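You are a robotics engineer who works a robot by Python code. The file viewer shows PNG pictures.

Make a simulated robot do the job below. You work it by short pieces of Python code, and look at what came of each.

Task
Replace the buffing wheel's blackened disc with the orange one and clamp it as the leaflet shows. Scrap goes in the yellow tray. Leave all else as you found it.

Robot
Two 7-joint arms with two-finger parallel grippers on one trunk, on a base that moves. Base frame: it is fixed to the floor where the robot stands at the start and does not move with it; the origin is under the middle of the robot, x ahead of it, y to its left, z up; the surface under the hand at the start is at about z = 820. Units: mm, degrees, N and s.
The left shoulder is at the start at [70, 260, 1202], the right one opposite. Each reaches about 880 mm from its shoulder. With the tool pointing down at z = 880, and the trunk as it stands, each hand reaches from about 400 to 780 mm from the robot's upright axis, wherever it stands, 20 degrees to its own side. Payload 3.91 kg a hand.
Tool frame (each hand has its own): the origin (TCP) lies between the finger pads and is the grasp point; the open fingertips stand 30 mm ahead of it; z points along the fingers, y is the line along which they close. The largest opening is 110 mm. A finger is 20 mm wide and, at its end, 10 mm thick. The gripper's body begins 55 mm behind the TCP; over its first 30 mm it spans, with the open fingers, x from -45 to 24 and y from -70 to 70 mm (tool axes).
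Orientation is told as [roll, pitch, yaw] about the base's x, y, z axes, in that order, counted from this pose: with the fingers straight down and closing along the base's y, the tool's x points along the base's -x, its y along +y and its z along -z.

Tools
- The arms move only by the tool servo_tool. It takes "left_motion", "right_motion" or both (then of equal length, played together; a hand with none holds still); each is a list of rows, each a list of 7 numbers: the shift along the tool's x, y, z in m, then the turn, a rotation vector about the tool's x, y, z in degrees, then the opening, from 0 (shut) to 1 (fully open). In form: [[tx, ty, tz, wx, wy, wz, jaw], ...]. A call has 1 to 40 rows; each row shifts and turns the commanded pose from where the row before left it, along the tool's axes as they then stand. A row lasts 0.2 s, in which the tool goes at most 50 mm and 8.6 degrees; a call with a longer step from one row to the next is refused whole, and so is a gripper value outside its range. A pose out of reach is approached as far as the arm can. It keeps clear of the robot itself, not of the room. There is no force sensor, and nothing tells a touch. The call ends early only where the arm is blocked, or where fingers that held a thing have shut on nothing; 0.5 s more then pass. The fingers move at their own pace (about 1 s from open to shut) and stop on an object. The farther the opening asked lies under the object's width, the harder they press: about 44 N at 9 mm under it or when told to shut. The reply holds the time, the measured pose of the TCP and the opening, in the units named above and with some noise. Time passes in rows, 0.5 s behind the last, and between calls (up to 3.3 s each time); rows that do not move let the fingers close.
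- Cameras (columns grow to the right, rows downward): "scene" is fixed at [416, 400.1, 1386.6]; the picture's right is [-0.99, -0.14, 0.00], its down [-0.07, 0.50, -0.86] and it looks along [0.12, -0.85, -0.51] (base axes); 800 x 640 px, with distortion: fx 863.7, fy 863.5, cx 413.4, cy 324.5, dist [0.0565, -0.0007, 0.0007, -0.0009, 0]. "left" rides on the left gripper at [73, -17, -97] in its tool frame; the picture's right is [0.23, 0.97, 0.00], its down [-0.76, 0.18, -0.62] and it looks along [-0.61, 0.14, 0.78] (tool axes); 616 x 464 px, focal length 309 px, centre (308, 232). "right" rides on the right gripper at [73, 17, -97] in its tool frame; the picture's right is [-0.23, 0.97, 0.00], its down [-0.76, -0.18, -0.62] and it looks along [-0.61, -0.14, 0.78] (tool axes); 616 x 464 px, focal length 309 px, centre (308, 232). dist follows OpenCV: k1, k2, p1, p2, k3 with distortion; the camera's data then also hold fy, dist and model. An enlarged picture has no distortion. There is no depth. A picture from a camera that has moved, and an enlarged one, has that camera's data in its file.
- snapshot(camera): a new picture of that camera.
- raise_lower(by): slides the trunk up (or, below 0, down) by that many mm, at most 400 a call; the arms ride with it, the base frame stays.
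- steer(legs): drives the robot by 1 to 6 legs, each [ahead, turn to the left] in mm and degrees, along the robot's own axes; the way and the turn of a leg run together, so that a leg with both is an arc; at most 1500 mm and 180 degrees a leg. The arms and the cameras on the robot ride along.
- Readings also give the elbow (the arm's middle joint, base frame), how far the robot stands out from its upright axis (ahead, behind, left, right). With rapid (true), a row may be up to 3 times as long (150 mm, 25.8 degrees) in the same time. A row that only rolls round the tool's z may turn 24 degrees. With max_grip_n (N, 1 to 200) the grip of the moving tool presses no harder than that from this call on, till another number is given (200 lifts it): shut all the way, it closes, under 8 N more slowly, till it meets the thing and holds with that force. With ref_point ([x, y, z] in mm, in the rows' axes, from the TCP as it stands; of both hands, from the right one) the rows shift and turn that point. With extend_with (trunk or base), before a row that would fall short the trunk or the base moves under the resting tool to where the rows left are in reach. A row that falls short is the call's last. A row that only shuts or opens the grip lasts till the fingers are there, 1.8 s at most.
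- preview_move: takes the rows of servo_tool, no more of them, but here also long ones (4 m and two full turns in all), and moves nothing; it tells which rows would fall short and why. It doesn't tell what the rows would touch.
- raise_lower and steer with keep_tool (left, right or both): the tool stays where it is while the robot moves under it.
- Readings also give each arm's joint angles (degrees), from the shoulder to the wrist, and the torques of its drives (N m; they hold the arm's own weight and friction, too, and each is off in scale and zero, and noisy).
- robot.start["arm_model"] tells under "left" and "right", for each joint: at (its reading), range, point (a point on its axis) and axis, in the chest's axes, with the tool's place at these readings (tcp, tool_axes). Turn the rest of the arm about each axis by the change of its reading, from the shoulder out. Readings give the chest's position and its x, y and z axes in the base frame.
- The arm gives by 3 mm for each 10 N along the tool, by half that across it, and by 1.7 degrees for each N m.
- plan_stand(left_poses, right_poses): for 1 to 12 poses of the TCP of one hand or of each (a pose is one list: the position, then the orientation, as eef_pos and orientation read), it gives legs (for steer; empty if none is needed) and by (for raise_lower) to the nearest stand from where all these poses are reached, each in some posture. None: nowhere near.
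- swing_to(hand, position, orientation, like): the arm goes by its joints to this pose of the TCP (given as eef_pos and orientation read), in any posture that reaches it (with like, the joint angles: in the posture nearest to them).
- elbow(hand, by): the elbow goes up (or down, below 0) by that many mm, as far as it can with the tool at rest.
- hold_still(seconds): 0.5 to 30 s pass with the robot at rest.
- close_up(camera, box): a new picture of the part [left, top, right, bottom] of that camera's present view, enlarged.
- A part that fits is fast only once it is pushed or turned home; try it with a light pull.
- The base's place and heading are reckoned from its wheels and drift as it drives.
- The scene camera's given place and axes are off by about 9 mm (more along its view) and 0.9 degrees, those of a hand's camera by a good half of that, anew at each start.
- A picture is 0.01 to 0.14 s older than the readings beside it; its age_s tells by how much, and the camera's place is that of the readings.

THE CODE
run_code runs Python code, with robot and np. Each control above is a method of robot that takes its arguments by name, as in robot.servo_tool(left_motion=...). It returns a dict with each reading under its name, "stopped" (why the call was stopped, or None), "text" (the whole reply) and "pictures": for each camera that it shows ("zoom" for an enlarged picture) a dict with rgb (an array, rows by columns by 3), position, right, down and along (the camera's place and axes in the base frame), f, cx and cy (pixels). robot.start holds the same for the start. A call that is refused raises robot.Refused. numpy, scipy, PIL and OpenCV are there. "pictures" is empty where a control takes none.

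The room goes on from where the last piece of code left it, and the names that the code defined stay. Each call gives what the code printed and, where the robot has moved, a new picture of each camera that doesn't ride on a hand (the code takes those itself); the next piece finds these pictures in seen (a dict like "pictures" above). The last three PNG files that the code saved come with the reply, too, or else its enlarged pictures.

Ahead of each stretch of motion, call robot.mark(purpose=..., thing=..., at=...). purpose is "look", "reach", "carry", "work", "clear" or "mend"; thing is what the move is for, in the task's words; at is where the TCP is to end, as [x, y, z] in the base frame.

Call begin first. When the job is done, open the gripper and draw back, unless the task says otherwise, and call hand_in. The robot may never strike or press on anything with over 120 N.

Request:
begin()

```text
The code runs in /workdir/runs/start0.
t: 0.0
left_eef_pos: [314.2, -40.2, 1152.3]
left_orientation: [0.1, 0.0, 0.0]
left_opening: 109.8
left_joint angles: [132.0, -3.5, -87.2, 115.7, -68.5, 36.8, -142.5]
left_joint torques: [13.26, 5.16, 5.52, -4.01, 0.03, 0.05, 0.04]
left_elbow: [346.1, 205.8, 1454.8]
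right_eef_pos: [438.7, -457.8, 1076.3]
right_orientation: [0.1, 0.0, 0.0]
right_opening: 109.9
right_joint angles: [-26.6, 134.2, 16.6, 113.5, -57.4, 28.2, 139.0]
right_joint torques: [11.78, 12.77, 6.9, -4.14, 0.02, 0.05, 0.04]
right_elbow: [215.4, -525.6, 1432.1]
trunk travel left (down, up): [-712.0, 228.0]
robot x, y, heading: [1.2, -0.4, -0.1]
stands out: [493.0, 284.0, 323.0, 609.0]
chest position: [0.2, -0.3, 1202.5]
chest axes: [[1.0, 0.0, -0.0001], [0.0, 1.0, 0.0002], [0.0001, -0.0002, 1.0]]
at 0 s; pictures: scene
```

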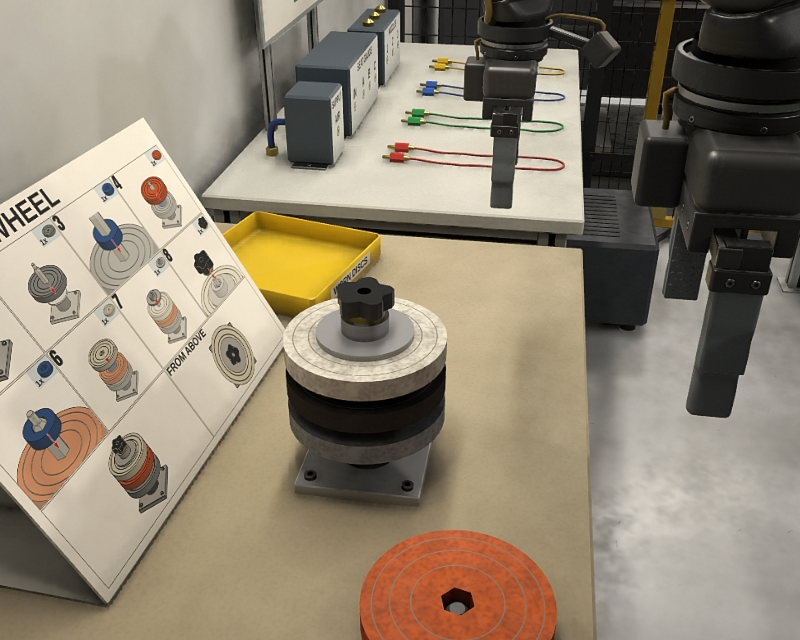

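```python
from PIL import Image
import os
print(robot.start.keys())
print(robot.start['arm_model'])
def save(p,name): Image.fromarray(np.asarray(p['rgb']).astype(np.uint8)).save(name)
S0=robot.start['pictures']['scene']
print({k:v for k,v in S0.items() if k!='rgb'})
L0=robot.snapshot(camera='left')['pictures']['left']; save(L0,'l0.png')
R0=robot.snapshot(camera='right')['pictures']['right']; save(R0,'r0.png')
r=robot.close_up(camera='scene',box=[0,110,300,610]); print(r['text']); save(r['pictures']['zoom'],'z0.png')
print({k:v for k,v in L0.items() if k!='rgb'})
```

```text
dict_keys(['stopped', 'text', 't', 'left_eef_pos', 'left_orientation', 'left_opening', 'left_joint angles', 'left_joint torques', 'left_elbow', 'right_eef_pos', 'right_orientation', 'right_opening', 'right_joint angles', 'right_joint torques', 'right_elbow', 'trunk travel left (down, up)', 'robot x, y, heading', 'stands out', 'chest position', 'chest axes', 'pictures', 'arm_model'])
{'left': {'at': [131.97, -3.48, -87.24, 115.68, -68.48, 36.83, -142.5], 'range': [[-66.0, 170.0], [-23.0, 147.0], [-147.0, 147.0], [2.0, 144.0], [-84.0, 84.0], [-115.0, 115.0], [-172.0, 172.0]], 'point': [[69.8, 188.1, 0.0], [69.8, 260.4, 0.0], [154.1, 253.5, 75.8], [348.2, 206.6, 252.5], [277.1, -10.9, 203.0], [314.0, -39.2, 140.9], [314.0, -39.2, 85.9]], 'axis': [[0.0, -1.0, 0.0002], [-0.6688, 0.0002, 0.7434], [-0.742, 0.0606, -0.6676], [0.6659, -0.0481, -0.7445], [-0.6352, 0.4867, -0.5996], [0.6082, 0.7938, 0.0], [-0.0002, 0.0001, 1.0]], 'slides': [False, False, False, False, False, False, False], 'tcp': [314.1, -39.3, -49.1], 'tool_axes': [[-1.0, -0.0008, -0.0002], [-0.0008, 1.0, -0.0001], [0.0002, -0.0001, -1.0]]}, 'right': {'at': [-26.6, 134.18, 16.57, 113.52, -57.41, 28.23, 139.0], 'range': [[-66.0, 170.0], [-23.0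, 147.0], [-147.0, 147.0], [2.0, 144.0], [-84.0, 84.0], [-115.0, 115.0], [-172.0, 172.0]], 'point': [[69.8, -187.5, 0.1], [69.8, -259.9, 0.1], [105.2, -341.3, 70.9], [217.3, -525.0, 228.4], [410.9, -434.3, 133.0], [438.5, -458.4, 64.7], [438.6, -458.4, 9.7]], 'axis': [[0.0, -1.0, 0.0002], [-0.8942, 0.0001, 0.4476], [0.3119, -0.717, 0.6234], [0.0527, 0.6682, 0.7421], [0.6646, -0.5781, 0.4734], [0.6564, 0.7544, -0.0002], [0.0002, -0.0004, -1.0]], 'slides': [False, False, False, False, False, False, False], 'tcp': [438.6, -458.4, -125.3], 'tool_axes': [[-1.0, 0.0003, -0.0002], [0.0003, 1.0, -0.0004], [0.0002, -0.0004, -1.0]]}}
{'position': array([ 416. ,  400.1, 1386.6]), 'right': array([-0.9897, -0.1431,  0.    ]), 'down': array([-0.0724,  0.5009, -0.8625]), 'along': array([ 0.1234, -0.8536, -0.5061]), 'f': 863.7, 'cx': 413.4, 'cy': 324.5, 'fy': 863.5, 'dist': array([ 0.0565, -0.0007,  0.0007, -0.0009,  0.    ]), 'model': 'radial', 'age_s': 0.046}
1.29 times; it has an f, cx and cy of its own
{'position': array([ 239. ,  -56.2, 1250. ]), 'right': array([-2.297e-01,  9.733e-01, -1.000e-04]), 'down': array([0.7607, 0.1797, 0.6238]), 'along': array([ 0.6071,  0.1433, -0.7816]), 'f': 308.8, 'cx': 308.0, 'cy': 232.0, 'age_s': 0.025}
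at 0 s; pictures: l0.png, r0.png, z0.png
```

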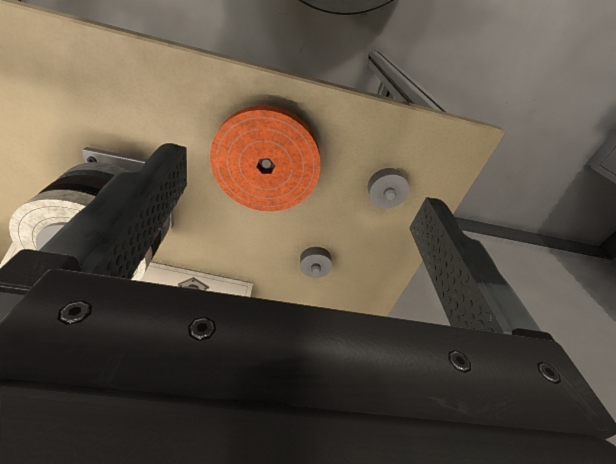

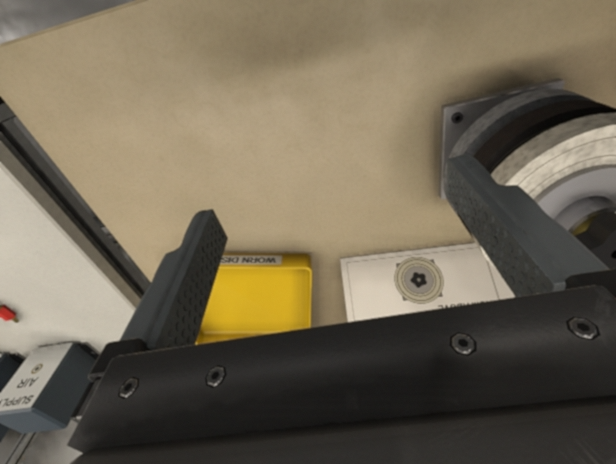

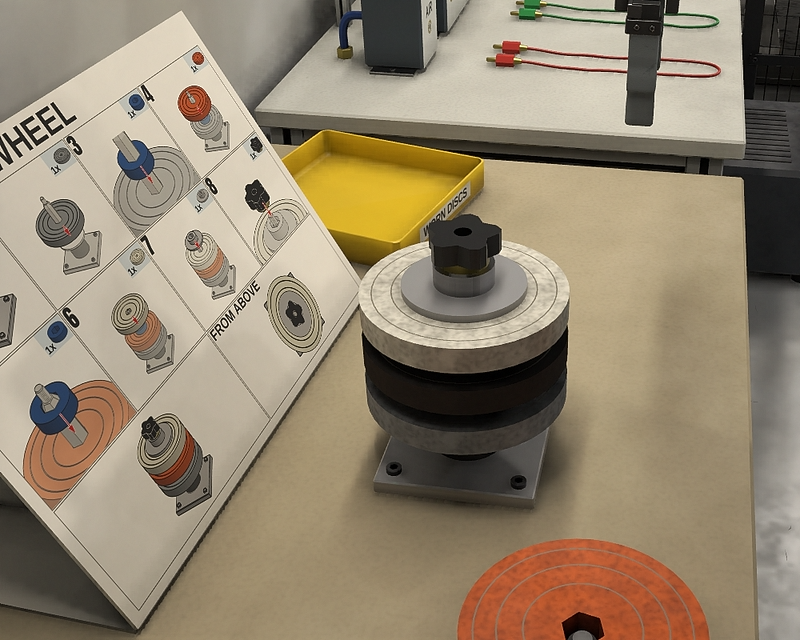

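```python
def zoom(cam,box,name):
    r=robot.close_up(camera=cam,box=box); p=r['pictures']['zoom']; save(p,name); return p
z1=zoom('scene',[70,130,250,300],'z1.png')
z2=zoom('scene',[0,200,180,400],'z2.png')
z3=zoom('scene',[110,220,290,400],'z3.png')
```

```text
at 0 s; pictures: z1.png, z2.png, z3.png
```

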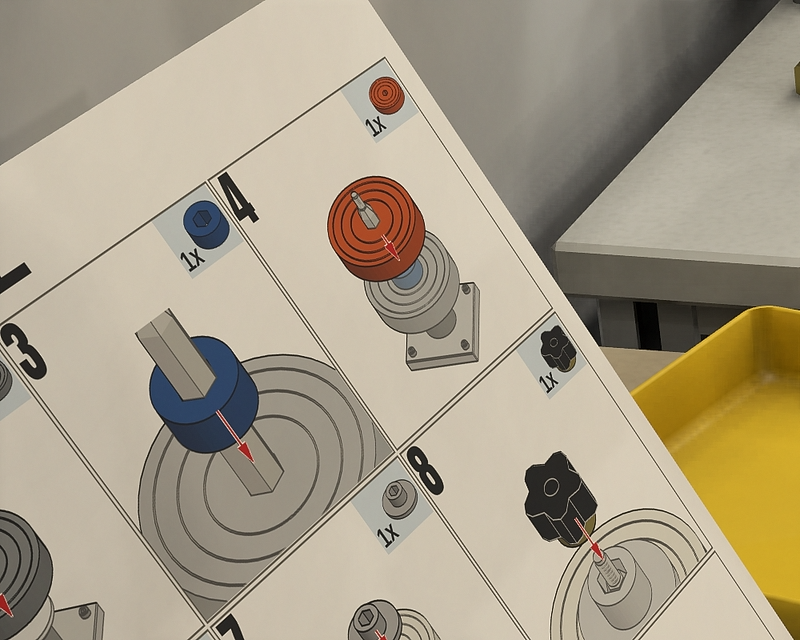

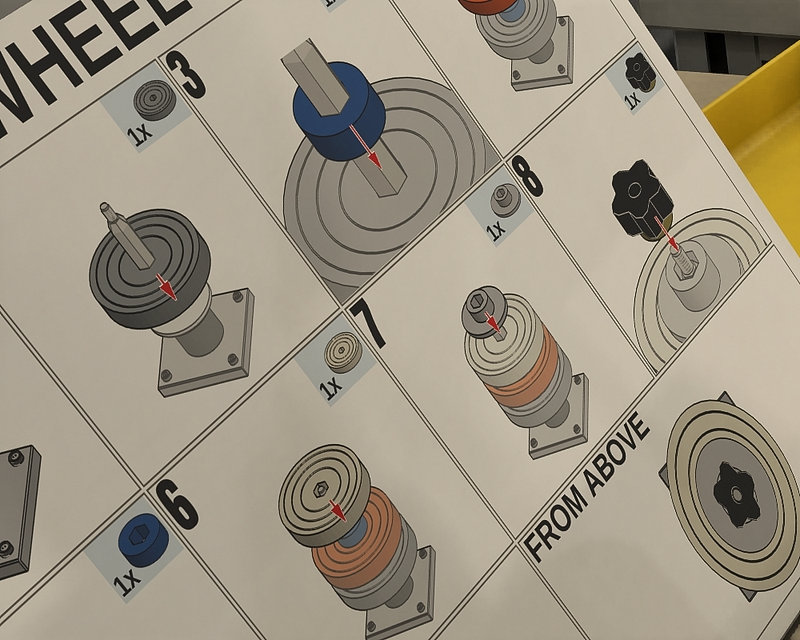

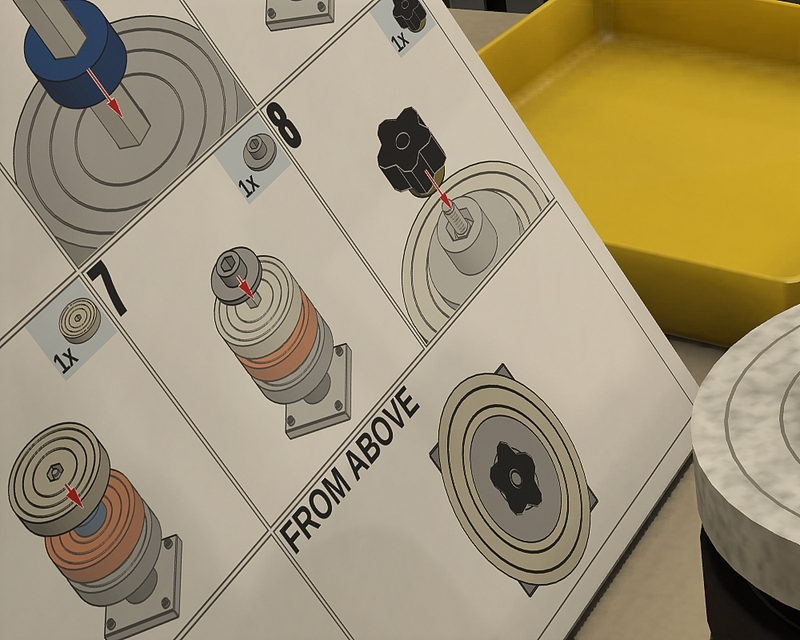

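```python
z4=zoom('scene',[0,340,200,540],'z4.png')
z5=zoom('scene',[260,260,470,510],'z5.png')
z6=zoom('scene',[305,260,425,370],'z6.png')
```

```text
at 0 s; pictures: z4.png, z5.png, z6.png
```

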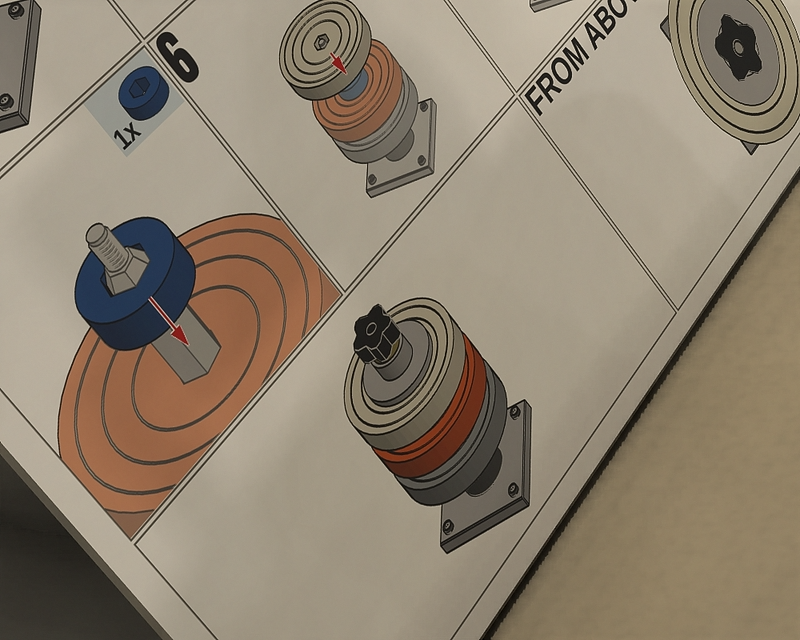

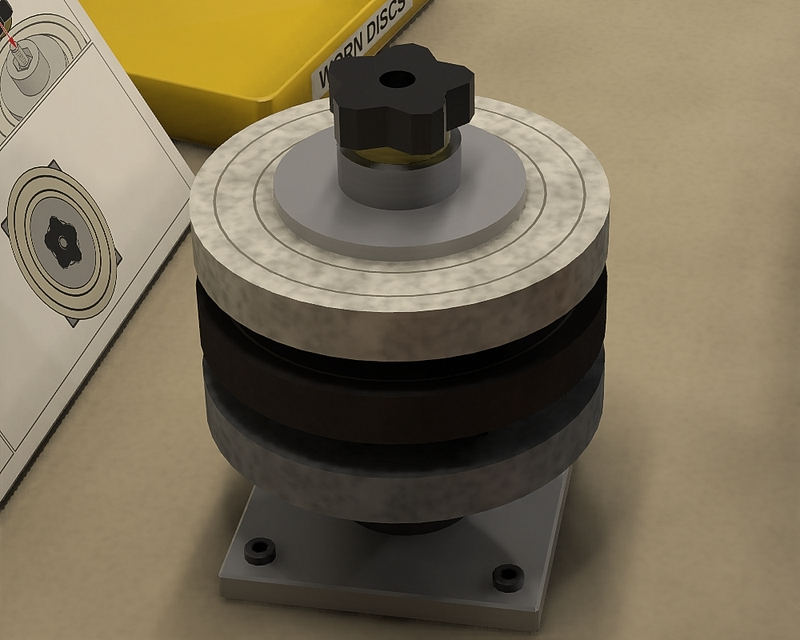

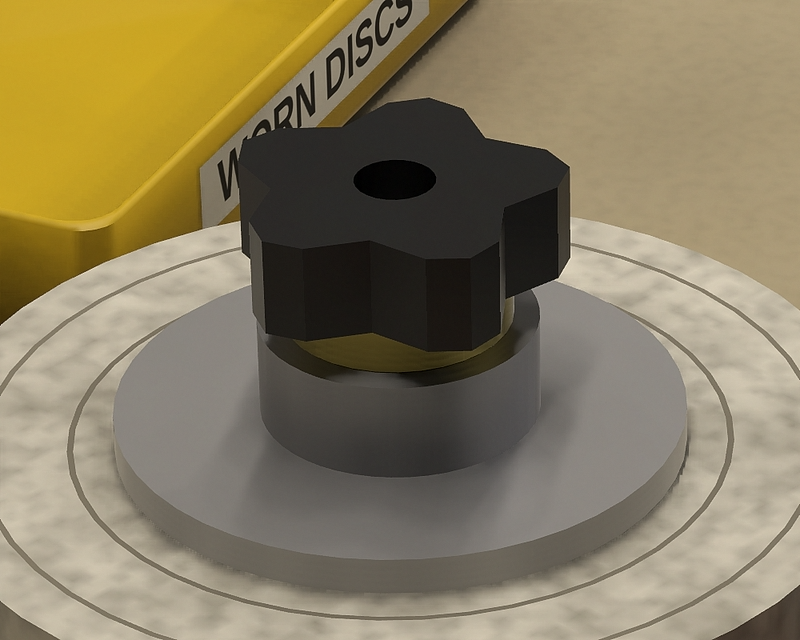

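```python
import cv2
from scipy.spatial.transform import Rotation as Rot
from scipy.optimize import least_squares
np.set_printoptions(precision=2,suppress=True,linewidth=160)
def camR(p): return np.array([p['right'],p['down'],p['along']],float)
def ray(p,u,v):
    fx=p['f']; fy=p.get('fy',fx)
    if p.get('dist') is not None:
        K=np.array([[fx,0,p['cx']],[0,fy,p['cy']],[0,0,1]])
        x,y=cv2.undistortPoints(np.array([[[u,v]]],float),K,np.array(p['dist'],float))[0,0]
    else: x,y=(u-p['cx'])/fx,(v-p['cy'])/fy
    d=camR(p).T@np.array([x,y,1.]); return np.array(p['position'],float),d/np.linalg.norm(d)
def proj(p,X):
    X=np.atleast_2d(np.array(X,float)); c=(X-p['position'])@camR(p).T
    x=c[:,0]/c[:,2]; y=c[:,1]/c[:,2]
    if p.get('dist') is not None:
        k1,k2,p1,p2,k3=p['dist']; r2=x*x+y*y; s=1+k1*r2+k2*r2**2+k3*r2**3
        x,y=x*s+2*p1*x*y+p2*(r2+2*x*x), y*s+p1*(r2+2*y*y)+2*p2*x*y
    return np.c_[x*p['f']+p['cx'],y*p.get('fy',p['f'])+p['cy']]
def onz(p,u,v,z):
    o,d=ray(p,u,v); return o+d*(z-o[2])/d[2]
def tri(*obs):
    A=np.zeros((3,3));b=np.zeros(3);rs=[]
    for p,u,v in obs:
        o,d=ray(p,u,v);M=np.eye(3)-np.outer(d,d);A+=M;b+=M@o;rs.append((o,M))
    X=np.linalg.solve(A,b); return X,[round(float(np.linalg.norm(M@(X-o))),1) for o,M in rs]
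print('orange',tri((S0,457.5,601),(L0,265.5,166)))
print('bolt near-robot, +y',tri((S0,408,484),(L0,92,159)))
print('bolt',onz(S0,408,484,835),onz(S0,310,474,835),onz(L0,92,159,835),onz(R0,457,118,835))
for nm,(u,v) in dict(peg1=(389,188),peg2=(316,263),corner=(503,130),edge=(0,2),e2=(385,313)).items(): print(nm,onz(L0,u,v,820),onz(L0,u,v,850))
for nm,(u,v) in dict(tc=(582,248),e=(594,630),tr1=(257,212),tr2=(381,234),tr3=(310,297),lf1=(107,604),lf2=(286,328),pl1=(295,492),pl2=(419,504)).items(): print(nm,onz(S0,u,v,820),onz(S0,u,v,850))
zl1=zoom('left',[195,95,335,225],'z1.png')
zl2=zoom('left',[280,150,440,290],'z2.png')
zs1=zoom('scene',[350,510,570,640],'z3.png')
```

```text
orange (array([446.42, -70.38, 859.46]), [4.1, 4.1])
bolt near-robot, +y (array([ 539.97, -354.14,  746.63]), [18.0, 18.0])
bolt [ 512.38 -230.59  835.  ] [ 608.86 -231.6   835.  ] [ 501.64 -315.29  835.  ] [ 512.05 -309.22  835.  ]
peg1 [455.58 128.05 820.  ] [440.47 115.19 850.  ]
peg2 [644.2   55.37 820.  ] [615.93  47.59 850.  ]
corner [330.76 247.92 820.  ] [324.36 226.7  850.  ]
edge [ 332.04 -387.93  820.  ] [ 325.55 -364.78  850.  ]
e2 [760.4  245.17 820.  ] [724.02 224.14 850.  ]
tc [ 332.92 -820.28  820.  ] [ 337.32 -755.67  850.  ]
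e [340.91 -96.04 820.  ] [344.89 -69.77 850.  ]
tr1 [ 863.86 -883.79  820.  ] [ 840.15 -815.81  850.  ]
tr2 [ 645.06 -827.41  820.  ] [ 632.93 -762.41  850.  ]
tr3 [ 704.9  -608.96  820.  ] [ 689.6  -555.53  850.  ]
lf1 [739.74 -66.66 820.  ] [722.6  -41.95 850.  ]
lf2 [ 714.94 -523.34  820.  ] [ 699.11 -474.45  850.  ]
pl1 [ 621.95 -220.83  820.  ] [ 611.04 -187.96  850.  ]
pl2 [ 500.35 -220.95  820.  ] [ 495.88 -188.07  850.  ]
at 0 s; pictures: z1.png, z2.png, z3.png
```

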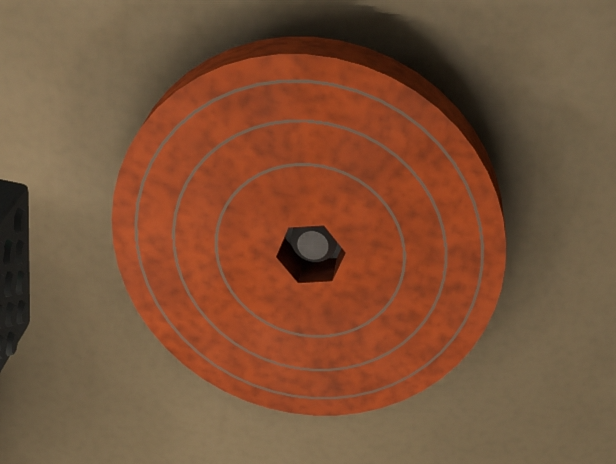

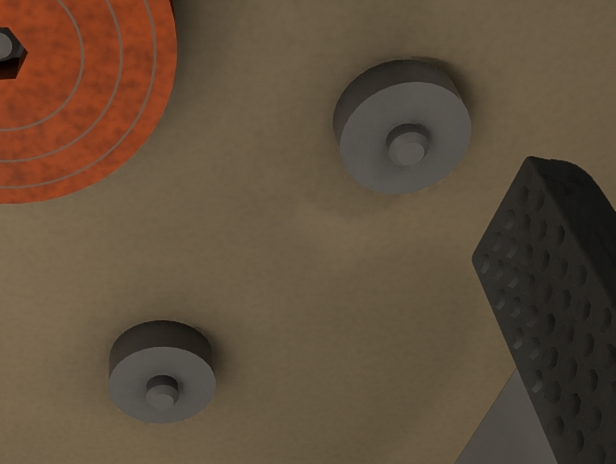

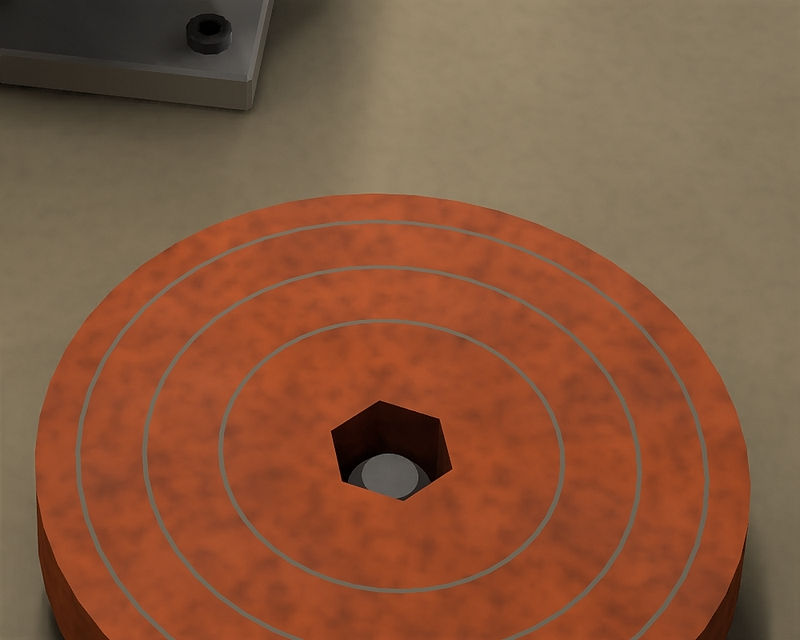

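```python
zs2=zoom('scene',[600,180,800,430],'z1.png')
zs3=zoom('scene',[440,80,570,220],'z2.png')
zr1=zoom('right',[420,60,616,280],'z3.png')
for p in (z5,z6,zs1,zs2,zs3,zr1,zl1): print({k:v for k,v in p.items() if k!='rgb'})
```

```text
{'position': array([ 416. ,  400.1, 1386.6]), 'right': array([-0.99, -0.14,  0.  ]), 'down': array([-0.07,  0.5 , -0.86]), 'along': array([ 0.12, -0.85, -0.51]), 'f': 2215.9, 'cx': 523.7, 'cy': 165.3, 'age_s': 0.046}
{'position': array([ 416. ,  400.1, 1386.6]), 'right': array([-0.99, -0.14,  0.  ]), 'down': array([-0.07,  0.5 , -0.86]), 'along': array([ 0.12, -0.85, -0.51]), 'f': 5024.6, 'cx': 681.2, 'cy': 375.0, 'age_s': 0.046}
{'position': array([ 416. ,  400.1, 1386.6]), 'right': array([-0.99, -0.14,  0.  ]), 'down': array([-0.07,  0.5 , -0.86]), 'along': array([ 0.12, -0.85, -0.51]), 'f': 3153.2, 'cx': 230.5, 'cy': -553.7, 'age_s': 0.046}
{'position': array([ 416. ,  400.1, 1386.6]), 'right': array([-0.99, -0.14,  0.  ]), 'down': array([-0.07,  0.5 , -0.86]), 'along': array([ 0.12, -0.85, -0.51]), 'f': 2218.1, 'cx': -249.6, 'cy': 370.0, 'age_s': 0.046}
{'position': array([ 416. ,  400.1, 1386.6]), 'right': array([-0.99, -0.14,  0.  ]), 'down': array([-0.07,  0.5 , -0.86]), 'along': array([ 0.12, -0.85, -0.51]), 'f': 3968.9, 'cx': -20.2, 'cy': 1119.2, 'age_s': 0.046}
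{'position': array([ 366. , -442. , 1174.8]), 'right': array([0.23, 0.97, 0.  ]), 'down': array([ 0.76, -0.18,  0.62]), 'along': array([ 0.61, -0.14, -0.78]), 'f': 651.4, 'cx': -33.6, 'cy': 362.8, 'age_s': 0.049}
{'position': array([ 239. ,  -56.2, 1250. ]), 'right': array([-0.23,  0.97, -0.  ]), 'down': array([0.76, 0.18, 0.62]), 'along': array([ 0.61,  0.14, -0.78]), 'f': 1102.3, 'cx': 461.5, 'cy': 489.0, 'age_s': 0.025}
at 0 s; pictures: z1.png, z2.png, z3.png
```

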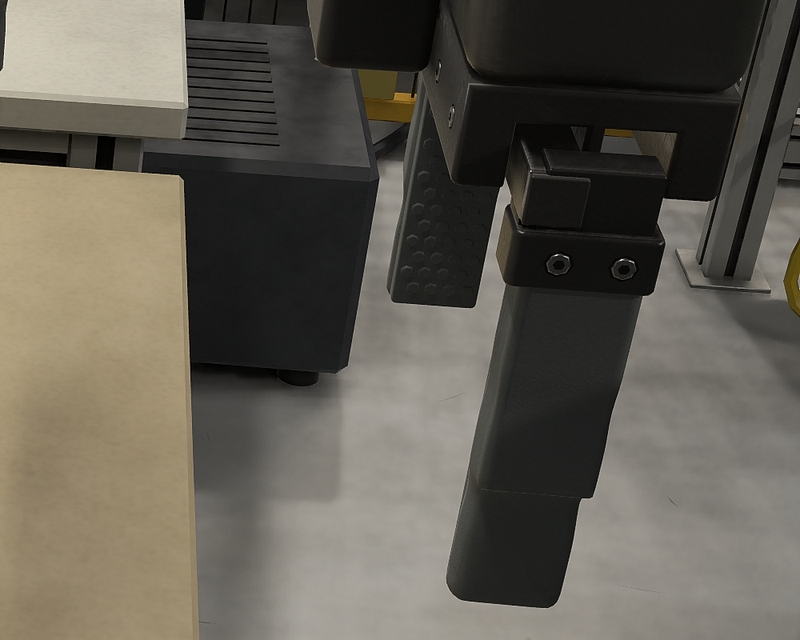

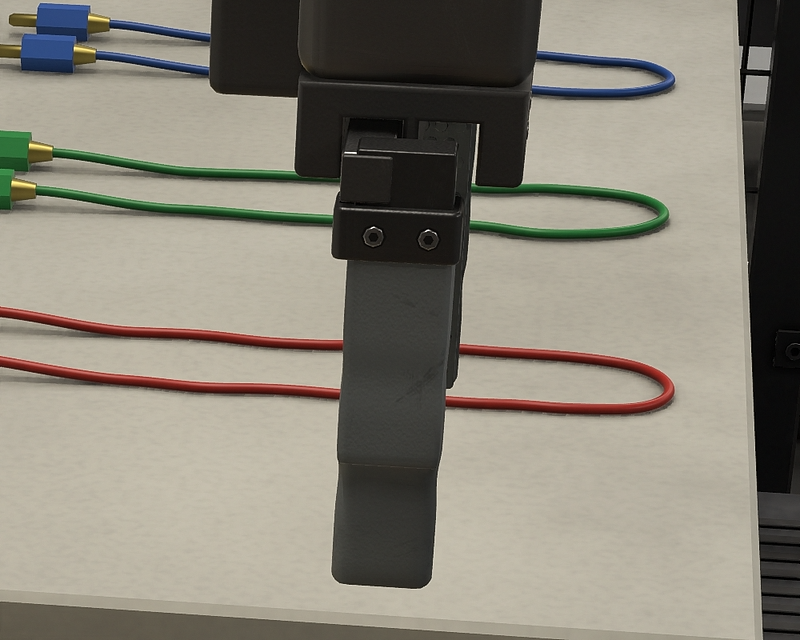

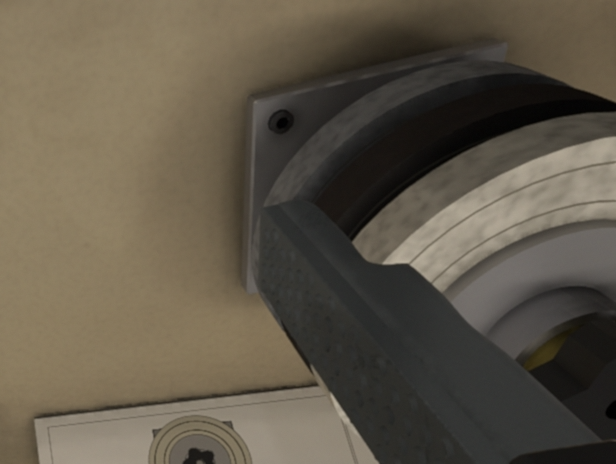

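```python
zl3=zoom('left',[0,125,200,275],'z1.png')
zs4=zoom('scene',[200,190,400,330],'z2.png')
zr2=zoom('right',[170,200,400,360],'z3.png')
```

```text
at 0 s; pictures: z1.png, z2.png, z3.png
```

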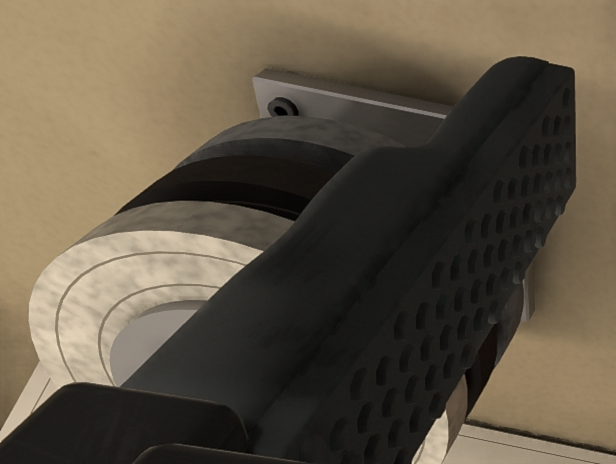

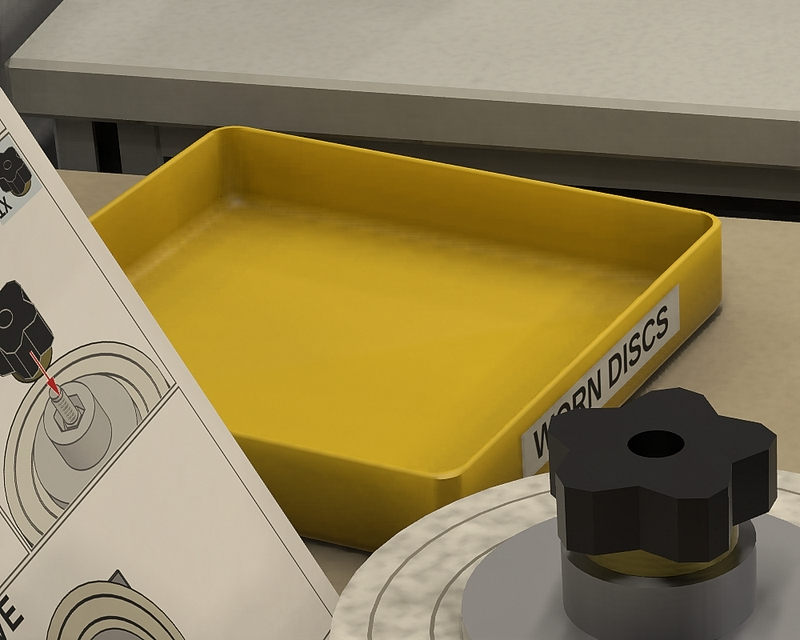

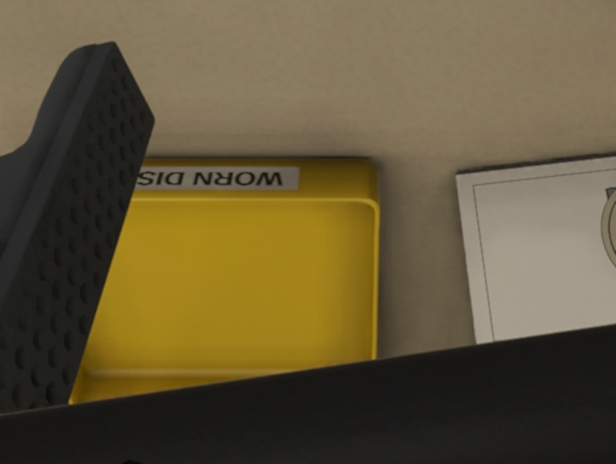

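```python
R0T=np.diag([-1.,1,-1])
def ori2R(o): return Rot.from_euler('xyz',o,degrees=True).as_matrix()@R0T
def R2ori(R): return Rot.from_matrix(R@R0T).as_euler('xyz',degrees=True)
def corr(p,c):
    q=dict(p); R=camR(p); U,_,Vt=np.linalg.svd(R); R=U@Vt
    q['position']=np.array(p['position'],float)+R.T@c[:3]
    R2=Rot.from_rotvec(np.radians(c[3:6])).as_matrix()@R
    q['right'],q['down'],q['along']=R2; return q
st=robot.start
def toolpt(st,h,X): return np.array(st[h+'_eef_pos'])+ori2R(st[h+'_orientation'])@np.array(X,float)
def circ(c,r,z,n=720):
    a=np.linspace(0,2*np.pi,n); return np.c_[c[0]+r*np.cos(a),c[1]+r*np.sin(a),np.full(n,z)]
def dcirc(p,uv,c,r,z):
    X=onz(p,uv[0],uv[1],z); a=np.arctan2(X[1]-c[1],X[0]-c[0])
    P=proj(p,[[c[0]+r*np.cos(t),c[1]+r*np.sin(t),z] for t in (a,a+1e-3)]); t=P[1]-P[0]; t/=np.linalg.norm(t)
    d=np.array(uv)-P[0]; return t[0]*d[1]-t[1]*d[0]
init=dict(wx=555,wy=-270,pa=0,bh=48,zb=837,ph=60,zp=832,zt=820,ox=446,oy=-70,oz=862,oa=0,hr=13,R=75,zw=970,th=20,fr=38,zf=975,sx=6,sy=75,sz=-42,
 zk=1020,zbl=936,zg=900,hubr=19,zh=990,zkb=1000)
names=list(init)
hs=[(380,401),(440,419),(452,468),(403,500),(342,481),(331,432)]
hl=[(276,256),(289,228),(324,225),(345,252),(333,281),(298,283)]
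for u in hs: X=onz(zs1,*u,860); print(X)
for u in hl: X=onz(zl1,*u,860); print(X)
def res(x,verbose=False):
    cS,cL,cR=x[:6],x[6:12],x[12:18]; m=dict(zip(names,x[18:])); out=[]
    cc={'s':cS,'l':cL,'r':cR}
    def pt(k,p,uv,X,s=1.5): out.extend((proj(corr(p,cc[k]),X)[0]-uv)/s)
    def ci(k,p,uvs,c,r,z,s=1.5):
        q=corr(p,cc[k]); out.extend([dcirc(q,uv,c,r,z)/s for uv in uvs])
    W=np.array([m['wx'],m['wy']]); a=np.radians(m['pa']); Q=np.array([[np.cos(a),-np.sin(a)],[np.sin(a),np.cos(a)]])
    def w(i,j,h,z): return np.r_[W+Q@np.array([i*h,j*h]),z]
    pt('l',zl3,(282,106),w(-1,-1,m['bh'],m['zb'])); pt('r',zr1,(282,122),w(-1,-1,m['bh'],m['zb']))
    pt('s',zs1,(209,26),w(-1,1,m['bh'],m['zb'])); pt('s',z5,(508,574),w(-1,1,m['bh'],m['zb'])); pt('s',z5,(259,547),w(1,1,m['bh'],m['zb']))
    pt('l',zl3,(253,77),w(-1,-1,m['ph'],m['zp']),3); pt('r',zr1,(251,99),w(-1,-1,m['ph'],m['zp']),3); pt('r',zr1,(505,43),w(-1,1,m['ph'],m['zp']),3)
    pt('s',zs1,(251,80),w(-1,1,m['ph'],m['zp']),3); pt('s',zs1,(251,110),w(-1,1,m['ph'],m['zt']),3); pt('s',z5,(219,577),w(1,1,m['ph'],m['zp']),3)
    O=np.array([m['ox'],m['oy']])
    for i in range(6):
        t=np.radians(m['oa']-75-60*i); X=[O[0]+m['hr']*np.cos(t),O[1]+m['hr']*np.sin(t),m['oz']]
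        pt('s',zs1,hs[i],X); pt('l',zl1,hl[i],X)
    ci('s',zs1,[(380,193),(35,465),(750,490)],O,m['R'],m['oz']); ci('l',zl1,[(297,54),(112,215),(325,416),(506,255)],O,m['R'],m['oz'])
    ci('s',z5,[(190,200),(610,198),(400,312),(480,98),(320,99)],W,m['R'],m['zw']); ci('l',zl3,[(29,310),(150,231)],W,m['R'],m['zw']); ci('r',zr1,[(600,137),(385,261)],W,m['R'],m['zw'],2)
    ci('s',z5,[(400,361)],W,m['R'],m['zw']-m['th'])
    ci('s',z5,[(400,444)],W,m['R'],m['zbl']-m['th']); ci('s',z5,[(400,523)],W,m['R'],m['zg']-m['th'])
    ci('s',z6,[(113,415),(688,410),(400,560)],W,m['fr'],m['zf'],3)
    ci('s',z6,[(400,477),(260,405),(541,405)],W,m['hubr'],m['zf'],3); ci('s',z6,[(400,388)],W,m['hubr'],m['zh'],3)
    pt('s',z6,(395,179),np.r_[W,m['zk']],3)
    for h,p,uv in (('left',zs2,[(558,264),(623,269)]),('right',zs3,[(373,237),(427,240)])):
        pt('s',p,uv[0],toolpt(st,h,[-m['sx'],m['sy'],m['sz']]),3); pt('s',p,uv[1],toolpt(st,h,[m['sx'],m['sy'],m['sz']]),3)
    pt('s',zs2,(433,306),toolpt(st,'left',[0,-55,30]),5)
    pt('s',zs2,(500,604),toolpt(st,'left',[0,63,30]),10); pt('s',zs3,(382,586),toolpt(st,'right',[0,63,30]),10)
    out.append((m['zt']-820)/4)
    out.extend(cS/[5,5,8,.55,.55,.55]); out.extend(cL/[3,3,4,.3,.3,.3]); out.extend(cR/[3,3,4,.3,.3,.3])
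    return np.array(out)
x0=np.r_[np.zeros(18),[init[k] for k in names]].astype(float)
sol=least_squares(res,x0); x=sol.x
sd=np.sqrt(np.diag(np.linalg.pinv(sol.jac.T@sol.jac)))
print(sol.fun); print(x[:6],x[6:12],x[12:18]); M=dict(zip(names,x[18:]))
for k,v,s in zip(names,x[18:],sd[18:]): print(k,round(v,1),round(s,1))
CAL={'scene':x[:6].copy(),'left':x[6:12].copy(),'right':x[12:18].copy()}
```

```text
[453.44 -86.34 860.  ]
[440.08 -83.14 860.  ]
[436.39 -70.05 860.  ]
[445.88 -60.02 860.  ]
[459.14 -63.22 860.  ]
[462.99 -76.17 860.  ]
[446.06 -81.17 860.  ]
[433.28 -77.84 860.  ]
[429.   -65.06 860.  ]
[438.25 -55.43 860.  ]
[451.64 -57.97 860.  ]
[455.68 -71.25 860.  ]
[-0.53  1.95 -0.54 -0.24  0.2   0.82  0.53 -0.3   0.58  0.02  0.3  -1.06  0.79  0.16  1.13 -0.14 -0.52  0.28 -0.65  0.17  0.32 -0.05 -0.4  -0.33  0.12  0.28
 -0.67 -0.11 -0.11 -0.4  -0.03  0.35  0.17  0.31  0.36  0.23  0.55  0.47  0.33 -0.01 -0.42 -0.1   0.22 -0.76  0.09 -0.24  0.41  0.39  0.22  0.21  0.01  0.77
 -0.09 -0.55  0.01 -0.08 -1.13  0.12 -0.06 -0.97  0.49 -0.96 -0.   -0.   -0.   -0.24  0.2   0.06 -0.1   0.01  0.05 -0.   -0.04  0.    0.22 -0.09  0.04 -0.2
  0.03  0.2   0.24  0.18 -0.24  0.35  0.08 -0.67 -0.22  0.09  0.71  0.92 -0.8   0.53  1.46 -0.24  0.68  0.74 -0.2   0.27  0.8  -0.21  0.23 -0.68 -1.42 -0.29
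 -1.25 -0.37 -0.17]
[ 4.6  -4.    4.27  0.8  -0.13  0.37] [ 2.23 -0.61  1.08  0.24 -0.06  0.07] [-2.05 -4.26 -1.17 -0.38 -0.11 -0.05]
wx 550.0 1.2
wy -264.3 2.3
pa -0.2 0.4
bh 46.9 0.4
zb 838.4 2.2
ph 59.2 0.5
zp 833.0 2.3
zt 822.8 2.4
ox 441.5 1.1
oy -65.0 2.0
oz 863.6 2.3
oa 1.7 0.5
hr 13.4 0.2
R 74.7 0.5
zw 970.0 1.6
th 19.8 0.7
fr 45.0 0.4
zf 976.1 1.6
sx 5.5 0.3
sy 72.5 4.2
sz -49.7 2.1
zk 1016.0 1.6
zbl 935.1 2.0
zg 900.2 2.1
hubr 22.0 0.3
zh 992.0 1.6
zkb 16821.3 0.0
at 0 s; pictures: none, as the robot has not moved
```

```python
C=lambda p,k='scene': corr(p,CAL[k])
W=np.array([M['wx'],M['wy']])
kn=[(262,241),(301,248),(369,240),(425,259),(470,259),(499,242),(504,207),(558,188),(570,167),(546,148),(486,138),(463,109),(430,98),(390,102),(348,127),(281,126),(246,138),(238,160),(271,188),(250,220)]
for u in kn:
    X=onz(C(z6),*u,M['zk'])[:2]-W; print(u,round(np.hypot(*X),1),round(np.degrees(np.arctan2(X[1],X[0])),1),round(np.degrees(np.arctan2(X[1],X[0]))%72,1))
X=onz(C(z6),425,259,M['zk']); o,d=ray(C(z6),427,350); print('knob star bottom',o+d*(X[1]-o[1])/d[1])
# finger profile
Rl=ori2R(st['left_orientation']); pl=np.array(st['left_eef_pos'])
for u in [(548,60),(518,57),(492,70),(460,103),(432,142),(405,148),(370,150),(335,180),(295,225),(200,310),(125,388)]:
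    o,d=ray(C(zl3,'left'),*u); o=Rl.T@(o-pl); d=Rl.T@d; print(u,o+d*(10-o[0])/d[0])
print('tray',tri((C(zs4),450,477),(C(zr2,'right'),375,203)))
for u in [(450,477),(718,216),(226,126),(92,217),(233,434)]: print(onz(C(zs4),*u,857))
print(onz(C(zs4),722,308,822),onz(C(zr2,'right'),375,158,822),onz(C(zr2,'right'),145,160,822))
print('table edge',onz(C(S0),582,248,822),onz(C(S0),592,630,822),onz(C(L0,'left'),503,130,822),onz(C(L0,'left'),0,4,822))
print('leaflet',onz(C(S0),107,604,822),onz(C(zr2,'right'),456,173,822))
def Rh(az,up=1,pitch=0):
    a,p=np.radians([az,pitch]); z=np.array([np.cos(a)*np.cos(p),np.sin(a)*np.cos(p),-np.sin(p)])
    y=up*np.array([np.cos(a)*np.sin(p),np.sin(a)*np.sin(p),np.cos(p)]); return np.c_[np.cross(y,z),y,z]
def Rd(yaw): return ori2R([0,0,yaw])
AM=st['arm_model']
def fk(h,q,chest=(0,0,1202.5),full=False):
    m=AM[h]; R=np.eye(3); t=np.zeros(3); pts=[]
    for i in range(7):
        p=np.array(m['point'][i]); a=np.array(m['axis'][i]); a=a/np.linalg.norm(a); pts.append(R@p+t+chest)
        Ri=Rot.from_rotvec(a*np.radians(q[i]-m['at'][i])).as_matrix(); t=t+R@(p-Ri@p); R=R@Ri
    P=R@np.array(m['tcp'])+t+chest; RR=R@np.array(m['tool_axes']).T
    return (P,RR,np.array(pts)) if full else (P,RR)
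def ik(h,P,R,q0,chest=(0,0,1202.5),w=0.02):
    rg=np.array(AM[h]['range']); mid=rg.mean(1); hw=(rg[:,1]-rg[:,0])/2
    def f(q):
        p,r=fk(h,q,chest); return np.r_[p-P,3*np.degrees(Rot.from_matrix(r@R.T).as_rotvec()),w*0.1*(q-q0),w*30*((q-mid)/hw)**4]
    s=least_squares(f,np.clip(q0,rg[:,0]+1,rg[:,1]-1),bounds=(rg[:,0],rg[:,1])); return s.x,np.linalg.norm(s.fun[:6])
qr=np.array(st['right_joint angles']); ql=np.array(st['left_joint angles'])
O=np.array([M['ox'],M['oy']])
def edge(c,z,az,up): R=Rh(az,up); return np.r_[c,z]-85*R[:,2],R
for h,q0,nm,(P,R) in [('right',qr,'knob',(np.r_[W,1030],Rd(0)))]+[('right',qr,f'black{az},{up}',edge(W,925,az,up)) for az in (0,30,60) for up in (1,-1)]+[('right',qr,f'or{az},{up}',edge(O,853,az,up)) for az in (0,15) for up in (1,-1)]+[('left',ql,f'white{az},{up}',edge(W,960,az,up)) for az in (-30,-60) for up in (1,-1)]+[('left',ql,f'or{az},{up}',edge(O,853,az,up)) for az in (0,-15) for up in (1,-1)]:
    q,e=ik(h,P,R,q0); ps=robot.plan_stand(**{h+'_poses':[list(map(float,np.r_[P,R2ori(R)]))]})
    print(h,nm,q.round(),round(e,1),fk(h,q,full=True)[2][3].round(),ps['text'])
```

```text
(262, 241) 27.0 54.0 54.0
(301, 248) 25.0 67.1 67.1
(369, 240) 19.1 89.4 17.4
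(425, 259) 25.1 111.4 39.4
(470, 259) 27.3 125.2 53.2
(499, 242) 25.3 138.9 66.9
(504, 207) 18.9 161.6 17.6
(558, 188) 25.1 -177.5 38.5
(570, 167) 27.0 -162.9 53.1
(546, 148) 25.0 -147.7 68.3
(486, 138) 18.9 -127.1 16.9
(463, 109) 24.6 -104.5 39.5
(430, 98) 26.6 -90.8 53.2
(390, 102) 25.0 -77.2 66.8
(348, 127) 18.4 -55.7 16.3
(281, 126) 25.0 -33.9 38.1
(246, 138) 26.9 -20.1 51.9
(238, 160) 25.0 -4.9 67.1
(271, 188) 18.9 17.6 17.6
(250, 220) 24.8 39.8 39.8
knob star bottom [ 540.84 -240.99 1000.25]
(548, 60) [ 10.   -55.93  30.96]
(518, 57) [ 10.   -59.63  29.96]
(492, 70) [ 10.   -61.21  24.75]
(460, 103) [ 10.   -61.42  14.6 ]
(432, 142) [ 10.   -60.7    4.53]
(405, 148) [ 10.   -62.71   2.17]
(370, 150) [ 10.   -65.71   0.37]
(335, 180) [ 10.   -66.16  -6.57]
(295, 225) [ 10.   -65.75 -15.4 ]
(200, 310) [ 10.   -66.49 -29.64]
(125, 388) [ 10.   -66.25 -39.86]
tray (array([ 666.64, -509.82,  860.33]), [0.6, 0.6])
[ 667.68 -514.73  857.  ]
[ 619.21 -713.52  857.  ]
[ 815.37 -761.79  857.  ]
[ 838.64 -677.44  857.  ]
[ 742.07 -530.89  857.  ]
[ 617.68 -710.49  822.  ] [ 669.78 -510.25  822.  ] [ 641.34 -638.2   822.  ]
table edge [ 328.16 -786.57  822.  ] [335.35 -89.38 822.  ] [331.12 248.91 822.  ] [ 335.31 -383.3   822.  ]
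leaflet [726.41 -57.62 822.  ] [ 691.82 -467.22  822.  ]
right knob [-66. 147.  68.  98. -77.  18. 153.] 4.8 [ 379. -442. 1327.] legs: []
by: 0.0
right black0,1 [-16.  18. -20. 131.  26. -23.  91.] 0.0 [  -1. -369.  846.] legs: []
by: 0.0
right black0,-1 [-66. 147.  24. 144. -18. -88.  68.] 99.9 [ 378. -455. 1309.] legs: []
by: 0.0
right black30,1 [-14.  28.  13. 121. -31.  -1. 126.] 0.0 [  16. -443.  874.] legs: []
by: 0.0
right black30,-1 [-66. 117.  -0. 128.  52.  -9. -22.] 71.3 [ 240. -597. 1245.] legs: []
by: 0.0
right black60,1 [  5.  48.  -1.  95. -47.  35. 127.] 0.0 [ 124. -539.  951.] legs: []
by: 0.0
right black60,-1 [-66. 120.   2. 109.  49.  20. -12.] 61.1 [ 258. -586. 1253.] legs: []
by: 0.0
right or0,1 [-23.   2. -54. 117.  49.   6.  71.] 0.0 [ -58. -249.  845.] legs: []
by: 0.0
right or0,-1 [-66. 147.  27. 144.   7. -51.  36.] 229.5 [ 378. -454. 1310.] legs: []
by: 0.0
right or15,1 [-22.  15. -48. 123.  34.  -2.  80.] 0.0 [ -52. -333.  850.] legs: []
by: 0.0
right or15,-1 [-66. 147.  21. 144.  17. -46.  20.] 203.8 [ 377. -457. 1308.] legs: []
by: 0.0
left white-30,1 [  91.  -23. -145.  100.  -84. -115. -172.] 199.1 [ 412.   96. 1184.] legs: []
by: -100.0
left white-30,-1 [  90.  -23. -129.   96.   -5.  -89. -137.] 16.6 [ 409.   90. 1180.] legs: []
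by: -100.0
left white-60,1 [  95.  -23. -147.  102.  -84. -115. -172.] 167.8 [ 412.   97. 1208.] legs: []
by: 0.0
left white-60,-1 [  92.  -11. -147.   93.   50.  -42. -172.] 23.2 [ 438.  170. 1189.] legs: []
by: 0.0
left or0,1 [  93.  -23. -139.  124.  -84.  -69. -172.] 197.9 [ 411.   94. 1197.] legs: [[0.0, -90.0], [75.0, 0.0], [0.0, 90.0]]
by: 0.0
left or0,-1 [  71.  -17. -140.  109.    0. -115. -133.] 66.5 [ 399.  131. 1064.] legs: [[0.0, -90.0], [75.0, 0.0], [0.0, 90.0]]
by: 0.0
left or-15,1 [  92.  -23. -147.  125.  -84.  -84. -172.] 183.9 [ 412.   97. 1186.] legs: []
by: 0.0
left or-15,-1 [  76.  -18. -147.  115.   -8. -115. -120.] 46.1 [ 408.  126. 1095.] legs: []
by: 0.0
at 0 s; pictures: scene
```

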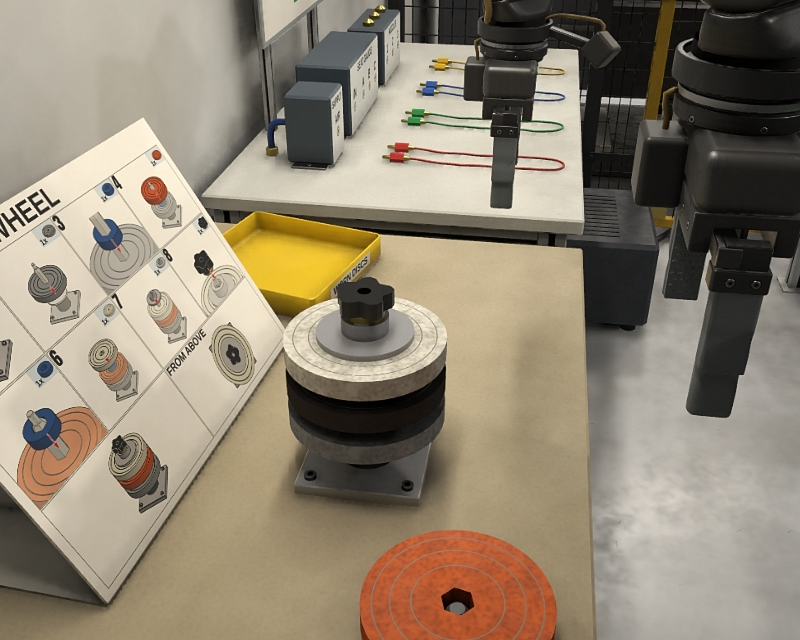

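```python
rng=np.random.default_rng(0)
def sols(h,P,R,chest,n=14):
    rg=np.array(AM[h]['range']); out=[]
    for i in range(n):
        q0=rng.uniform(rg[:,0],rg[:,1]); q,e=ik(h,P,R,q0,chest)
        if e<0.5:
            q,e=ik(h,P,R,q,chest)
            if not any(np.abs(q-o).max()<25 for o in out): out.append(q)
    return out
import time; t0=time.time()
for cz in (1202,1380):
  ch=(0,0,cz); print('chest',cz)
  for h,nm,(P,R) in [('right','knob',(np.r_[W,1030],Rd(0))),('right','knobup',(np.r_[W,1075],Rd(0))),('right','park',(np.r_[480,-480,855],Rd(0))),('right','black',edge(W,925,20,1)),('right','or',edge(O,853,20,1)),('left','white+',edge(W,960,-50,1)),('left','white-',edge(W,960,-50,-1))]:
    for q in sols(h,P,R,ch,7): print(h,nm,q.round(),fk(h,q,ch,True)[2][3].round())
print(time.time()-t0)
```

```text
chest 1202
right knob [ 119.   29. -123.   98.  -69.   23.  155.] [ 376. -423. 1355.]
right knob [ 127.  -23.  139.  100.   53.   28. -161.] [ 368. -131. 1398.]
right park [105.   3. 132.  98.  46.   9. 171.] [ 439. -305. 1276.]
right park [  95.   60. -116.   95.  -68.    1.  124.] [ 283. -574. 1208.]
right black [  2.  60. -53. 127.  40. -12. 125.] [  97. -574.  990.]
right black [-17.  19.  12. 127. -26. -12. 119.] [  -4. -387.  852.]
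right or [-17.  22. -54. 124.  37.  -4.  85.] [ -18. -381.  853.]
left white+ [ 40.   2. -83.  98.  27. -30. -60.] [317. 243. 914.]
left white- [ 34.   1. -75.  98.  20. -28. 115.] [288. 234. 893.]
chest 1380
right knob [  93.   31. -115.   91.  -67.    3.  150.] [ 409. -430. 1387.]
right knobup [ 100.   31. -117.   94.  -68.    7.  153.] [ 406. -431. 1426.]
right park [ 17.   9.  28.  78.  -3. -98. -26.] [ 206. -333. 1033.]
right park [ 19.   9.  36.  76. -33. -98.  -4.] [ 215. -336. 1038.]
right park [ 60.  52. -94.  71. -58.  -8. 108.] [ 292. -538. 1249.]
right black [-16.  16.   3.  94. -18.  16. 102.] [  -1. -365. 1022.]
right or [-16.  13. -45.  84.  30.  25. 100.] [ -14. -324. 1015.]
left white+ [ 28.  -3. -83.  66.  28.   1. -58.] [ 248.  209. 1049.]
left white- [ 22.  -4. -70.  67.  18.   4. 111.] [ 219.  203. 1036.]
7.537775993347168
at 0 s; pictures: none, as the robot has not moved
```

```python
from scipy.spatial.transform import Slerp
CMD={h:[np.array(st[h+'_eef_pos'],float),ori2R(st[h+'_orientation']),110.] for h in ('left','right')}
LAST=dict(st)
def rows_from(h,poses,start=None):
    P,R,_=start or CMD[h]; rows=[]
    for p,r,j in poses:
        rows.append([float(v) for v in np.r_[R.T@(np.array(p)-P)/1000,np.degrees(Rot.from_matrix(R.T@r).as_rotvec()),np.clip(j/110,0,1)]]); P,R=np.array(p,float),r
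    return rows
def path(h,wps,step=35,astep=7.5,blend=1,start=None,n=None):
    """wps: (P,R,jaw[,step]); evenly timed poses, corners rounded"""
    P,R,J=start or CMD[h]; T=[0.];Ps=[P];Rs=[R];Js=[J]
    for w in wps:
        p,r,j=w[:3]; s=w[3] if len(w)>3 else step
        p=np.array(p,float); d=max(np.linalg.norm(p-Ps[-1])/s,np.degrees(Rot.from_matrix(Rs[-1].T@r).magnitude())/astep,1e-3)
        T.append(T[-1]+d);Ps.append(p);Rs.append(r);Js.append(j)
    T=np.array(T);Ps=np.array(Ps); n=n or max(1,int(np.ceil(T[-1]-1e-6))); sl=Slerp(T,Rot.from_matrix(np.array(Rs))); out=[]
    for t in np.linspace(0,T[-1],n+1)[1:]:
        b=min(blend,t,T[-1]-t); ts=np.clip(t+np.linspace(-b,b,9),0,T[-1])
        out.append((np.array([np.interp(ts,T,Ps[:,k]).mean() for k in range(3)]),sl(ts).mean().as_matrix(),float(np.interp(t,T,Js))))
    return out
def report(r,hs):
    for h in hs:
        P,R,J=CMD[h]; e=np.array(r[h+'_eef_pos'])-P; er=np.degrees(Rot.from_matrix(ori2R(r[h+'_orientation'])@R.T).as_rotvec())
        print(h,'t',r['t'],'pos',r[h+'_eef_pos'],'ori',r[h+'_orientation'],'err',e,er,'open',r[h+'_opening']); print('   q',r[h+'_joint angles'],'tq',r[h+'_joint torques'],'chest',r['chest position'])
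    if r['stopped']: print('STOPPED',r['stopped'],r['text'])
def go(left=None,right=None,**kw):
    global LAST
    d={h:p for h,p in (('left',left),('right',right)) if p}; n=max(len(p) for p in d.values())
    d={h:list(p)+[p[-1]]*(n-len(p)) for h,p in d.items()}
    for i in range(0,n,40):
        r=robot.servo_tool(**{h+'_motion':rows_from(h,p[i:i+40]) for h,p in d.items()},**kw); LAST=r
        for h,p in d.items(): q=p[i:i+40][-1]; CMD[h]=[np.array(q[0],float),q[1],q[2]]
        if r['stopped']: break
    report(r,d); return r
def prev(h,poses):
    r=robot.preview_move(**{h+'_motion':rows_from(h,poses)}); print(r['text']); return r
def mark(p,t,at): robot.mark(purpose=p,thing=t,at=[float(v) for v in at])
pp=path('right',[(np.r_[W,1085],Rd(-1),75),(np.r_[W,1030],Rd(-1),75)])
r=prev('right',pp+[(np.r_[W,1030],Rd(-1+18*k),75) for k in range(1,19)]); print(r.keys())
r=robot.snapshot(camera='right'); print(r.keys(), r['text'], r['pictures']['right']['position'])
for cz in (1202,1300,1400):
  for z in (1030,1085): print(cz,z,ik('right',np.r_[W,z],Rd(0),qr,(0,0,cz)))
qk,_=ik('right',np.r_[W,1110],Rd(-1),np.array([119,29,-123,98,-69,23,155.])); print(qk)
for s in np.linspace(0,1,9):
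    P,R,pts=fk('right',qr+(qk-qr)*s,full=True); print(P.round(),R2ori(R).round(),pts[3].round())
```

```text
right hand would fall short: row 7, 8, 9, 10, 11, 12, 13, 14, 15, 16, 17, 18, 19, 20, 21, 22, 23, 24, 25, 26 (row 7: joint 2, 5 at its end (1 is at the shoulder); short by 13.0 mm and 0.0 degrees; another posture of the arm reaches the last pose; with extend_with the robot looks for a place from which the rows are in reach)
dict_keys(['stopped', 'text', 'right hand would fall short', 'pictures'])
dict_keys(['stopped', 'text', 'taken', 'pictures']) taken [ 366.  -442.  1174.8]
1202 1030 (array([-66.  , 147.  ,  67.7 ,  97.66, -77.28,  18.37, 153.04]), np.float64(4.814278413815258))
1202 1085 (array([-62.42, 147.  ,  72.47,  95.43, -84.  ,  22.3 , 150.45]), np.float64(6.586096471496417))
1300 1030 (array([-66.  , 147.  ,  47.42, 103.4 , -51.69,  11.75, 157.89]), np.float64(22.856986245784807))
1300 1085 (array([-66.  , 147.  ,  58.89, 100.42, -66.51,  15.97, 155.74]), np.float64(9.812142239934346))
1400 1030 (array([-66.  , 147.  ,  28.4 , 107.52, -26.37,   3.42, 157.45]), np.float64(69.30778105159052))
1400 1085 (array([-66.  , 147.  ,  38.19, 105.44, -39.36,   7.82, 158.32]), np.float64(39.87785275645137))
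[ 129.77   26.62 -126.72   94.82  -70.6    33.41  153.46]
[ 439. -458. 1077.] [-0. -0.  0.] [ 217. -525. 1431.]
[ 394. -537. 1074.] [ 10.  -3. -19.] [ 124. -585. 1390.]
[ 369. -550. 1026.] [ 23.   1. -30.] [  76. -624. 1309.]
[ 384. -504.  972.] [ 34.   8. -31.] [  87. -639. 1222.]
[ 424. -421.  946.] [ 42.  14. -24.] [ 150. -629. 1162.]
[ 464. -332.  953.] [ 44.  15. -12.] [ 239. -597. 1155.]
[ 495. -266.  982.] [36. 13. -3.] [ 320. -546. 1205.]
[ 522. -243. 1030.] [20.  9.  1.] [ 363. -481. 1300.]
[ 550. -264. 1110.] [ 0. -0. -1.] [ 350. -407. 1412.]
at 0 s; pictures: scene
```

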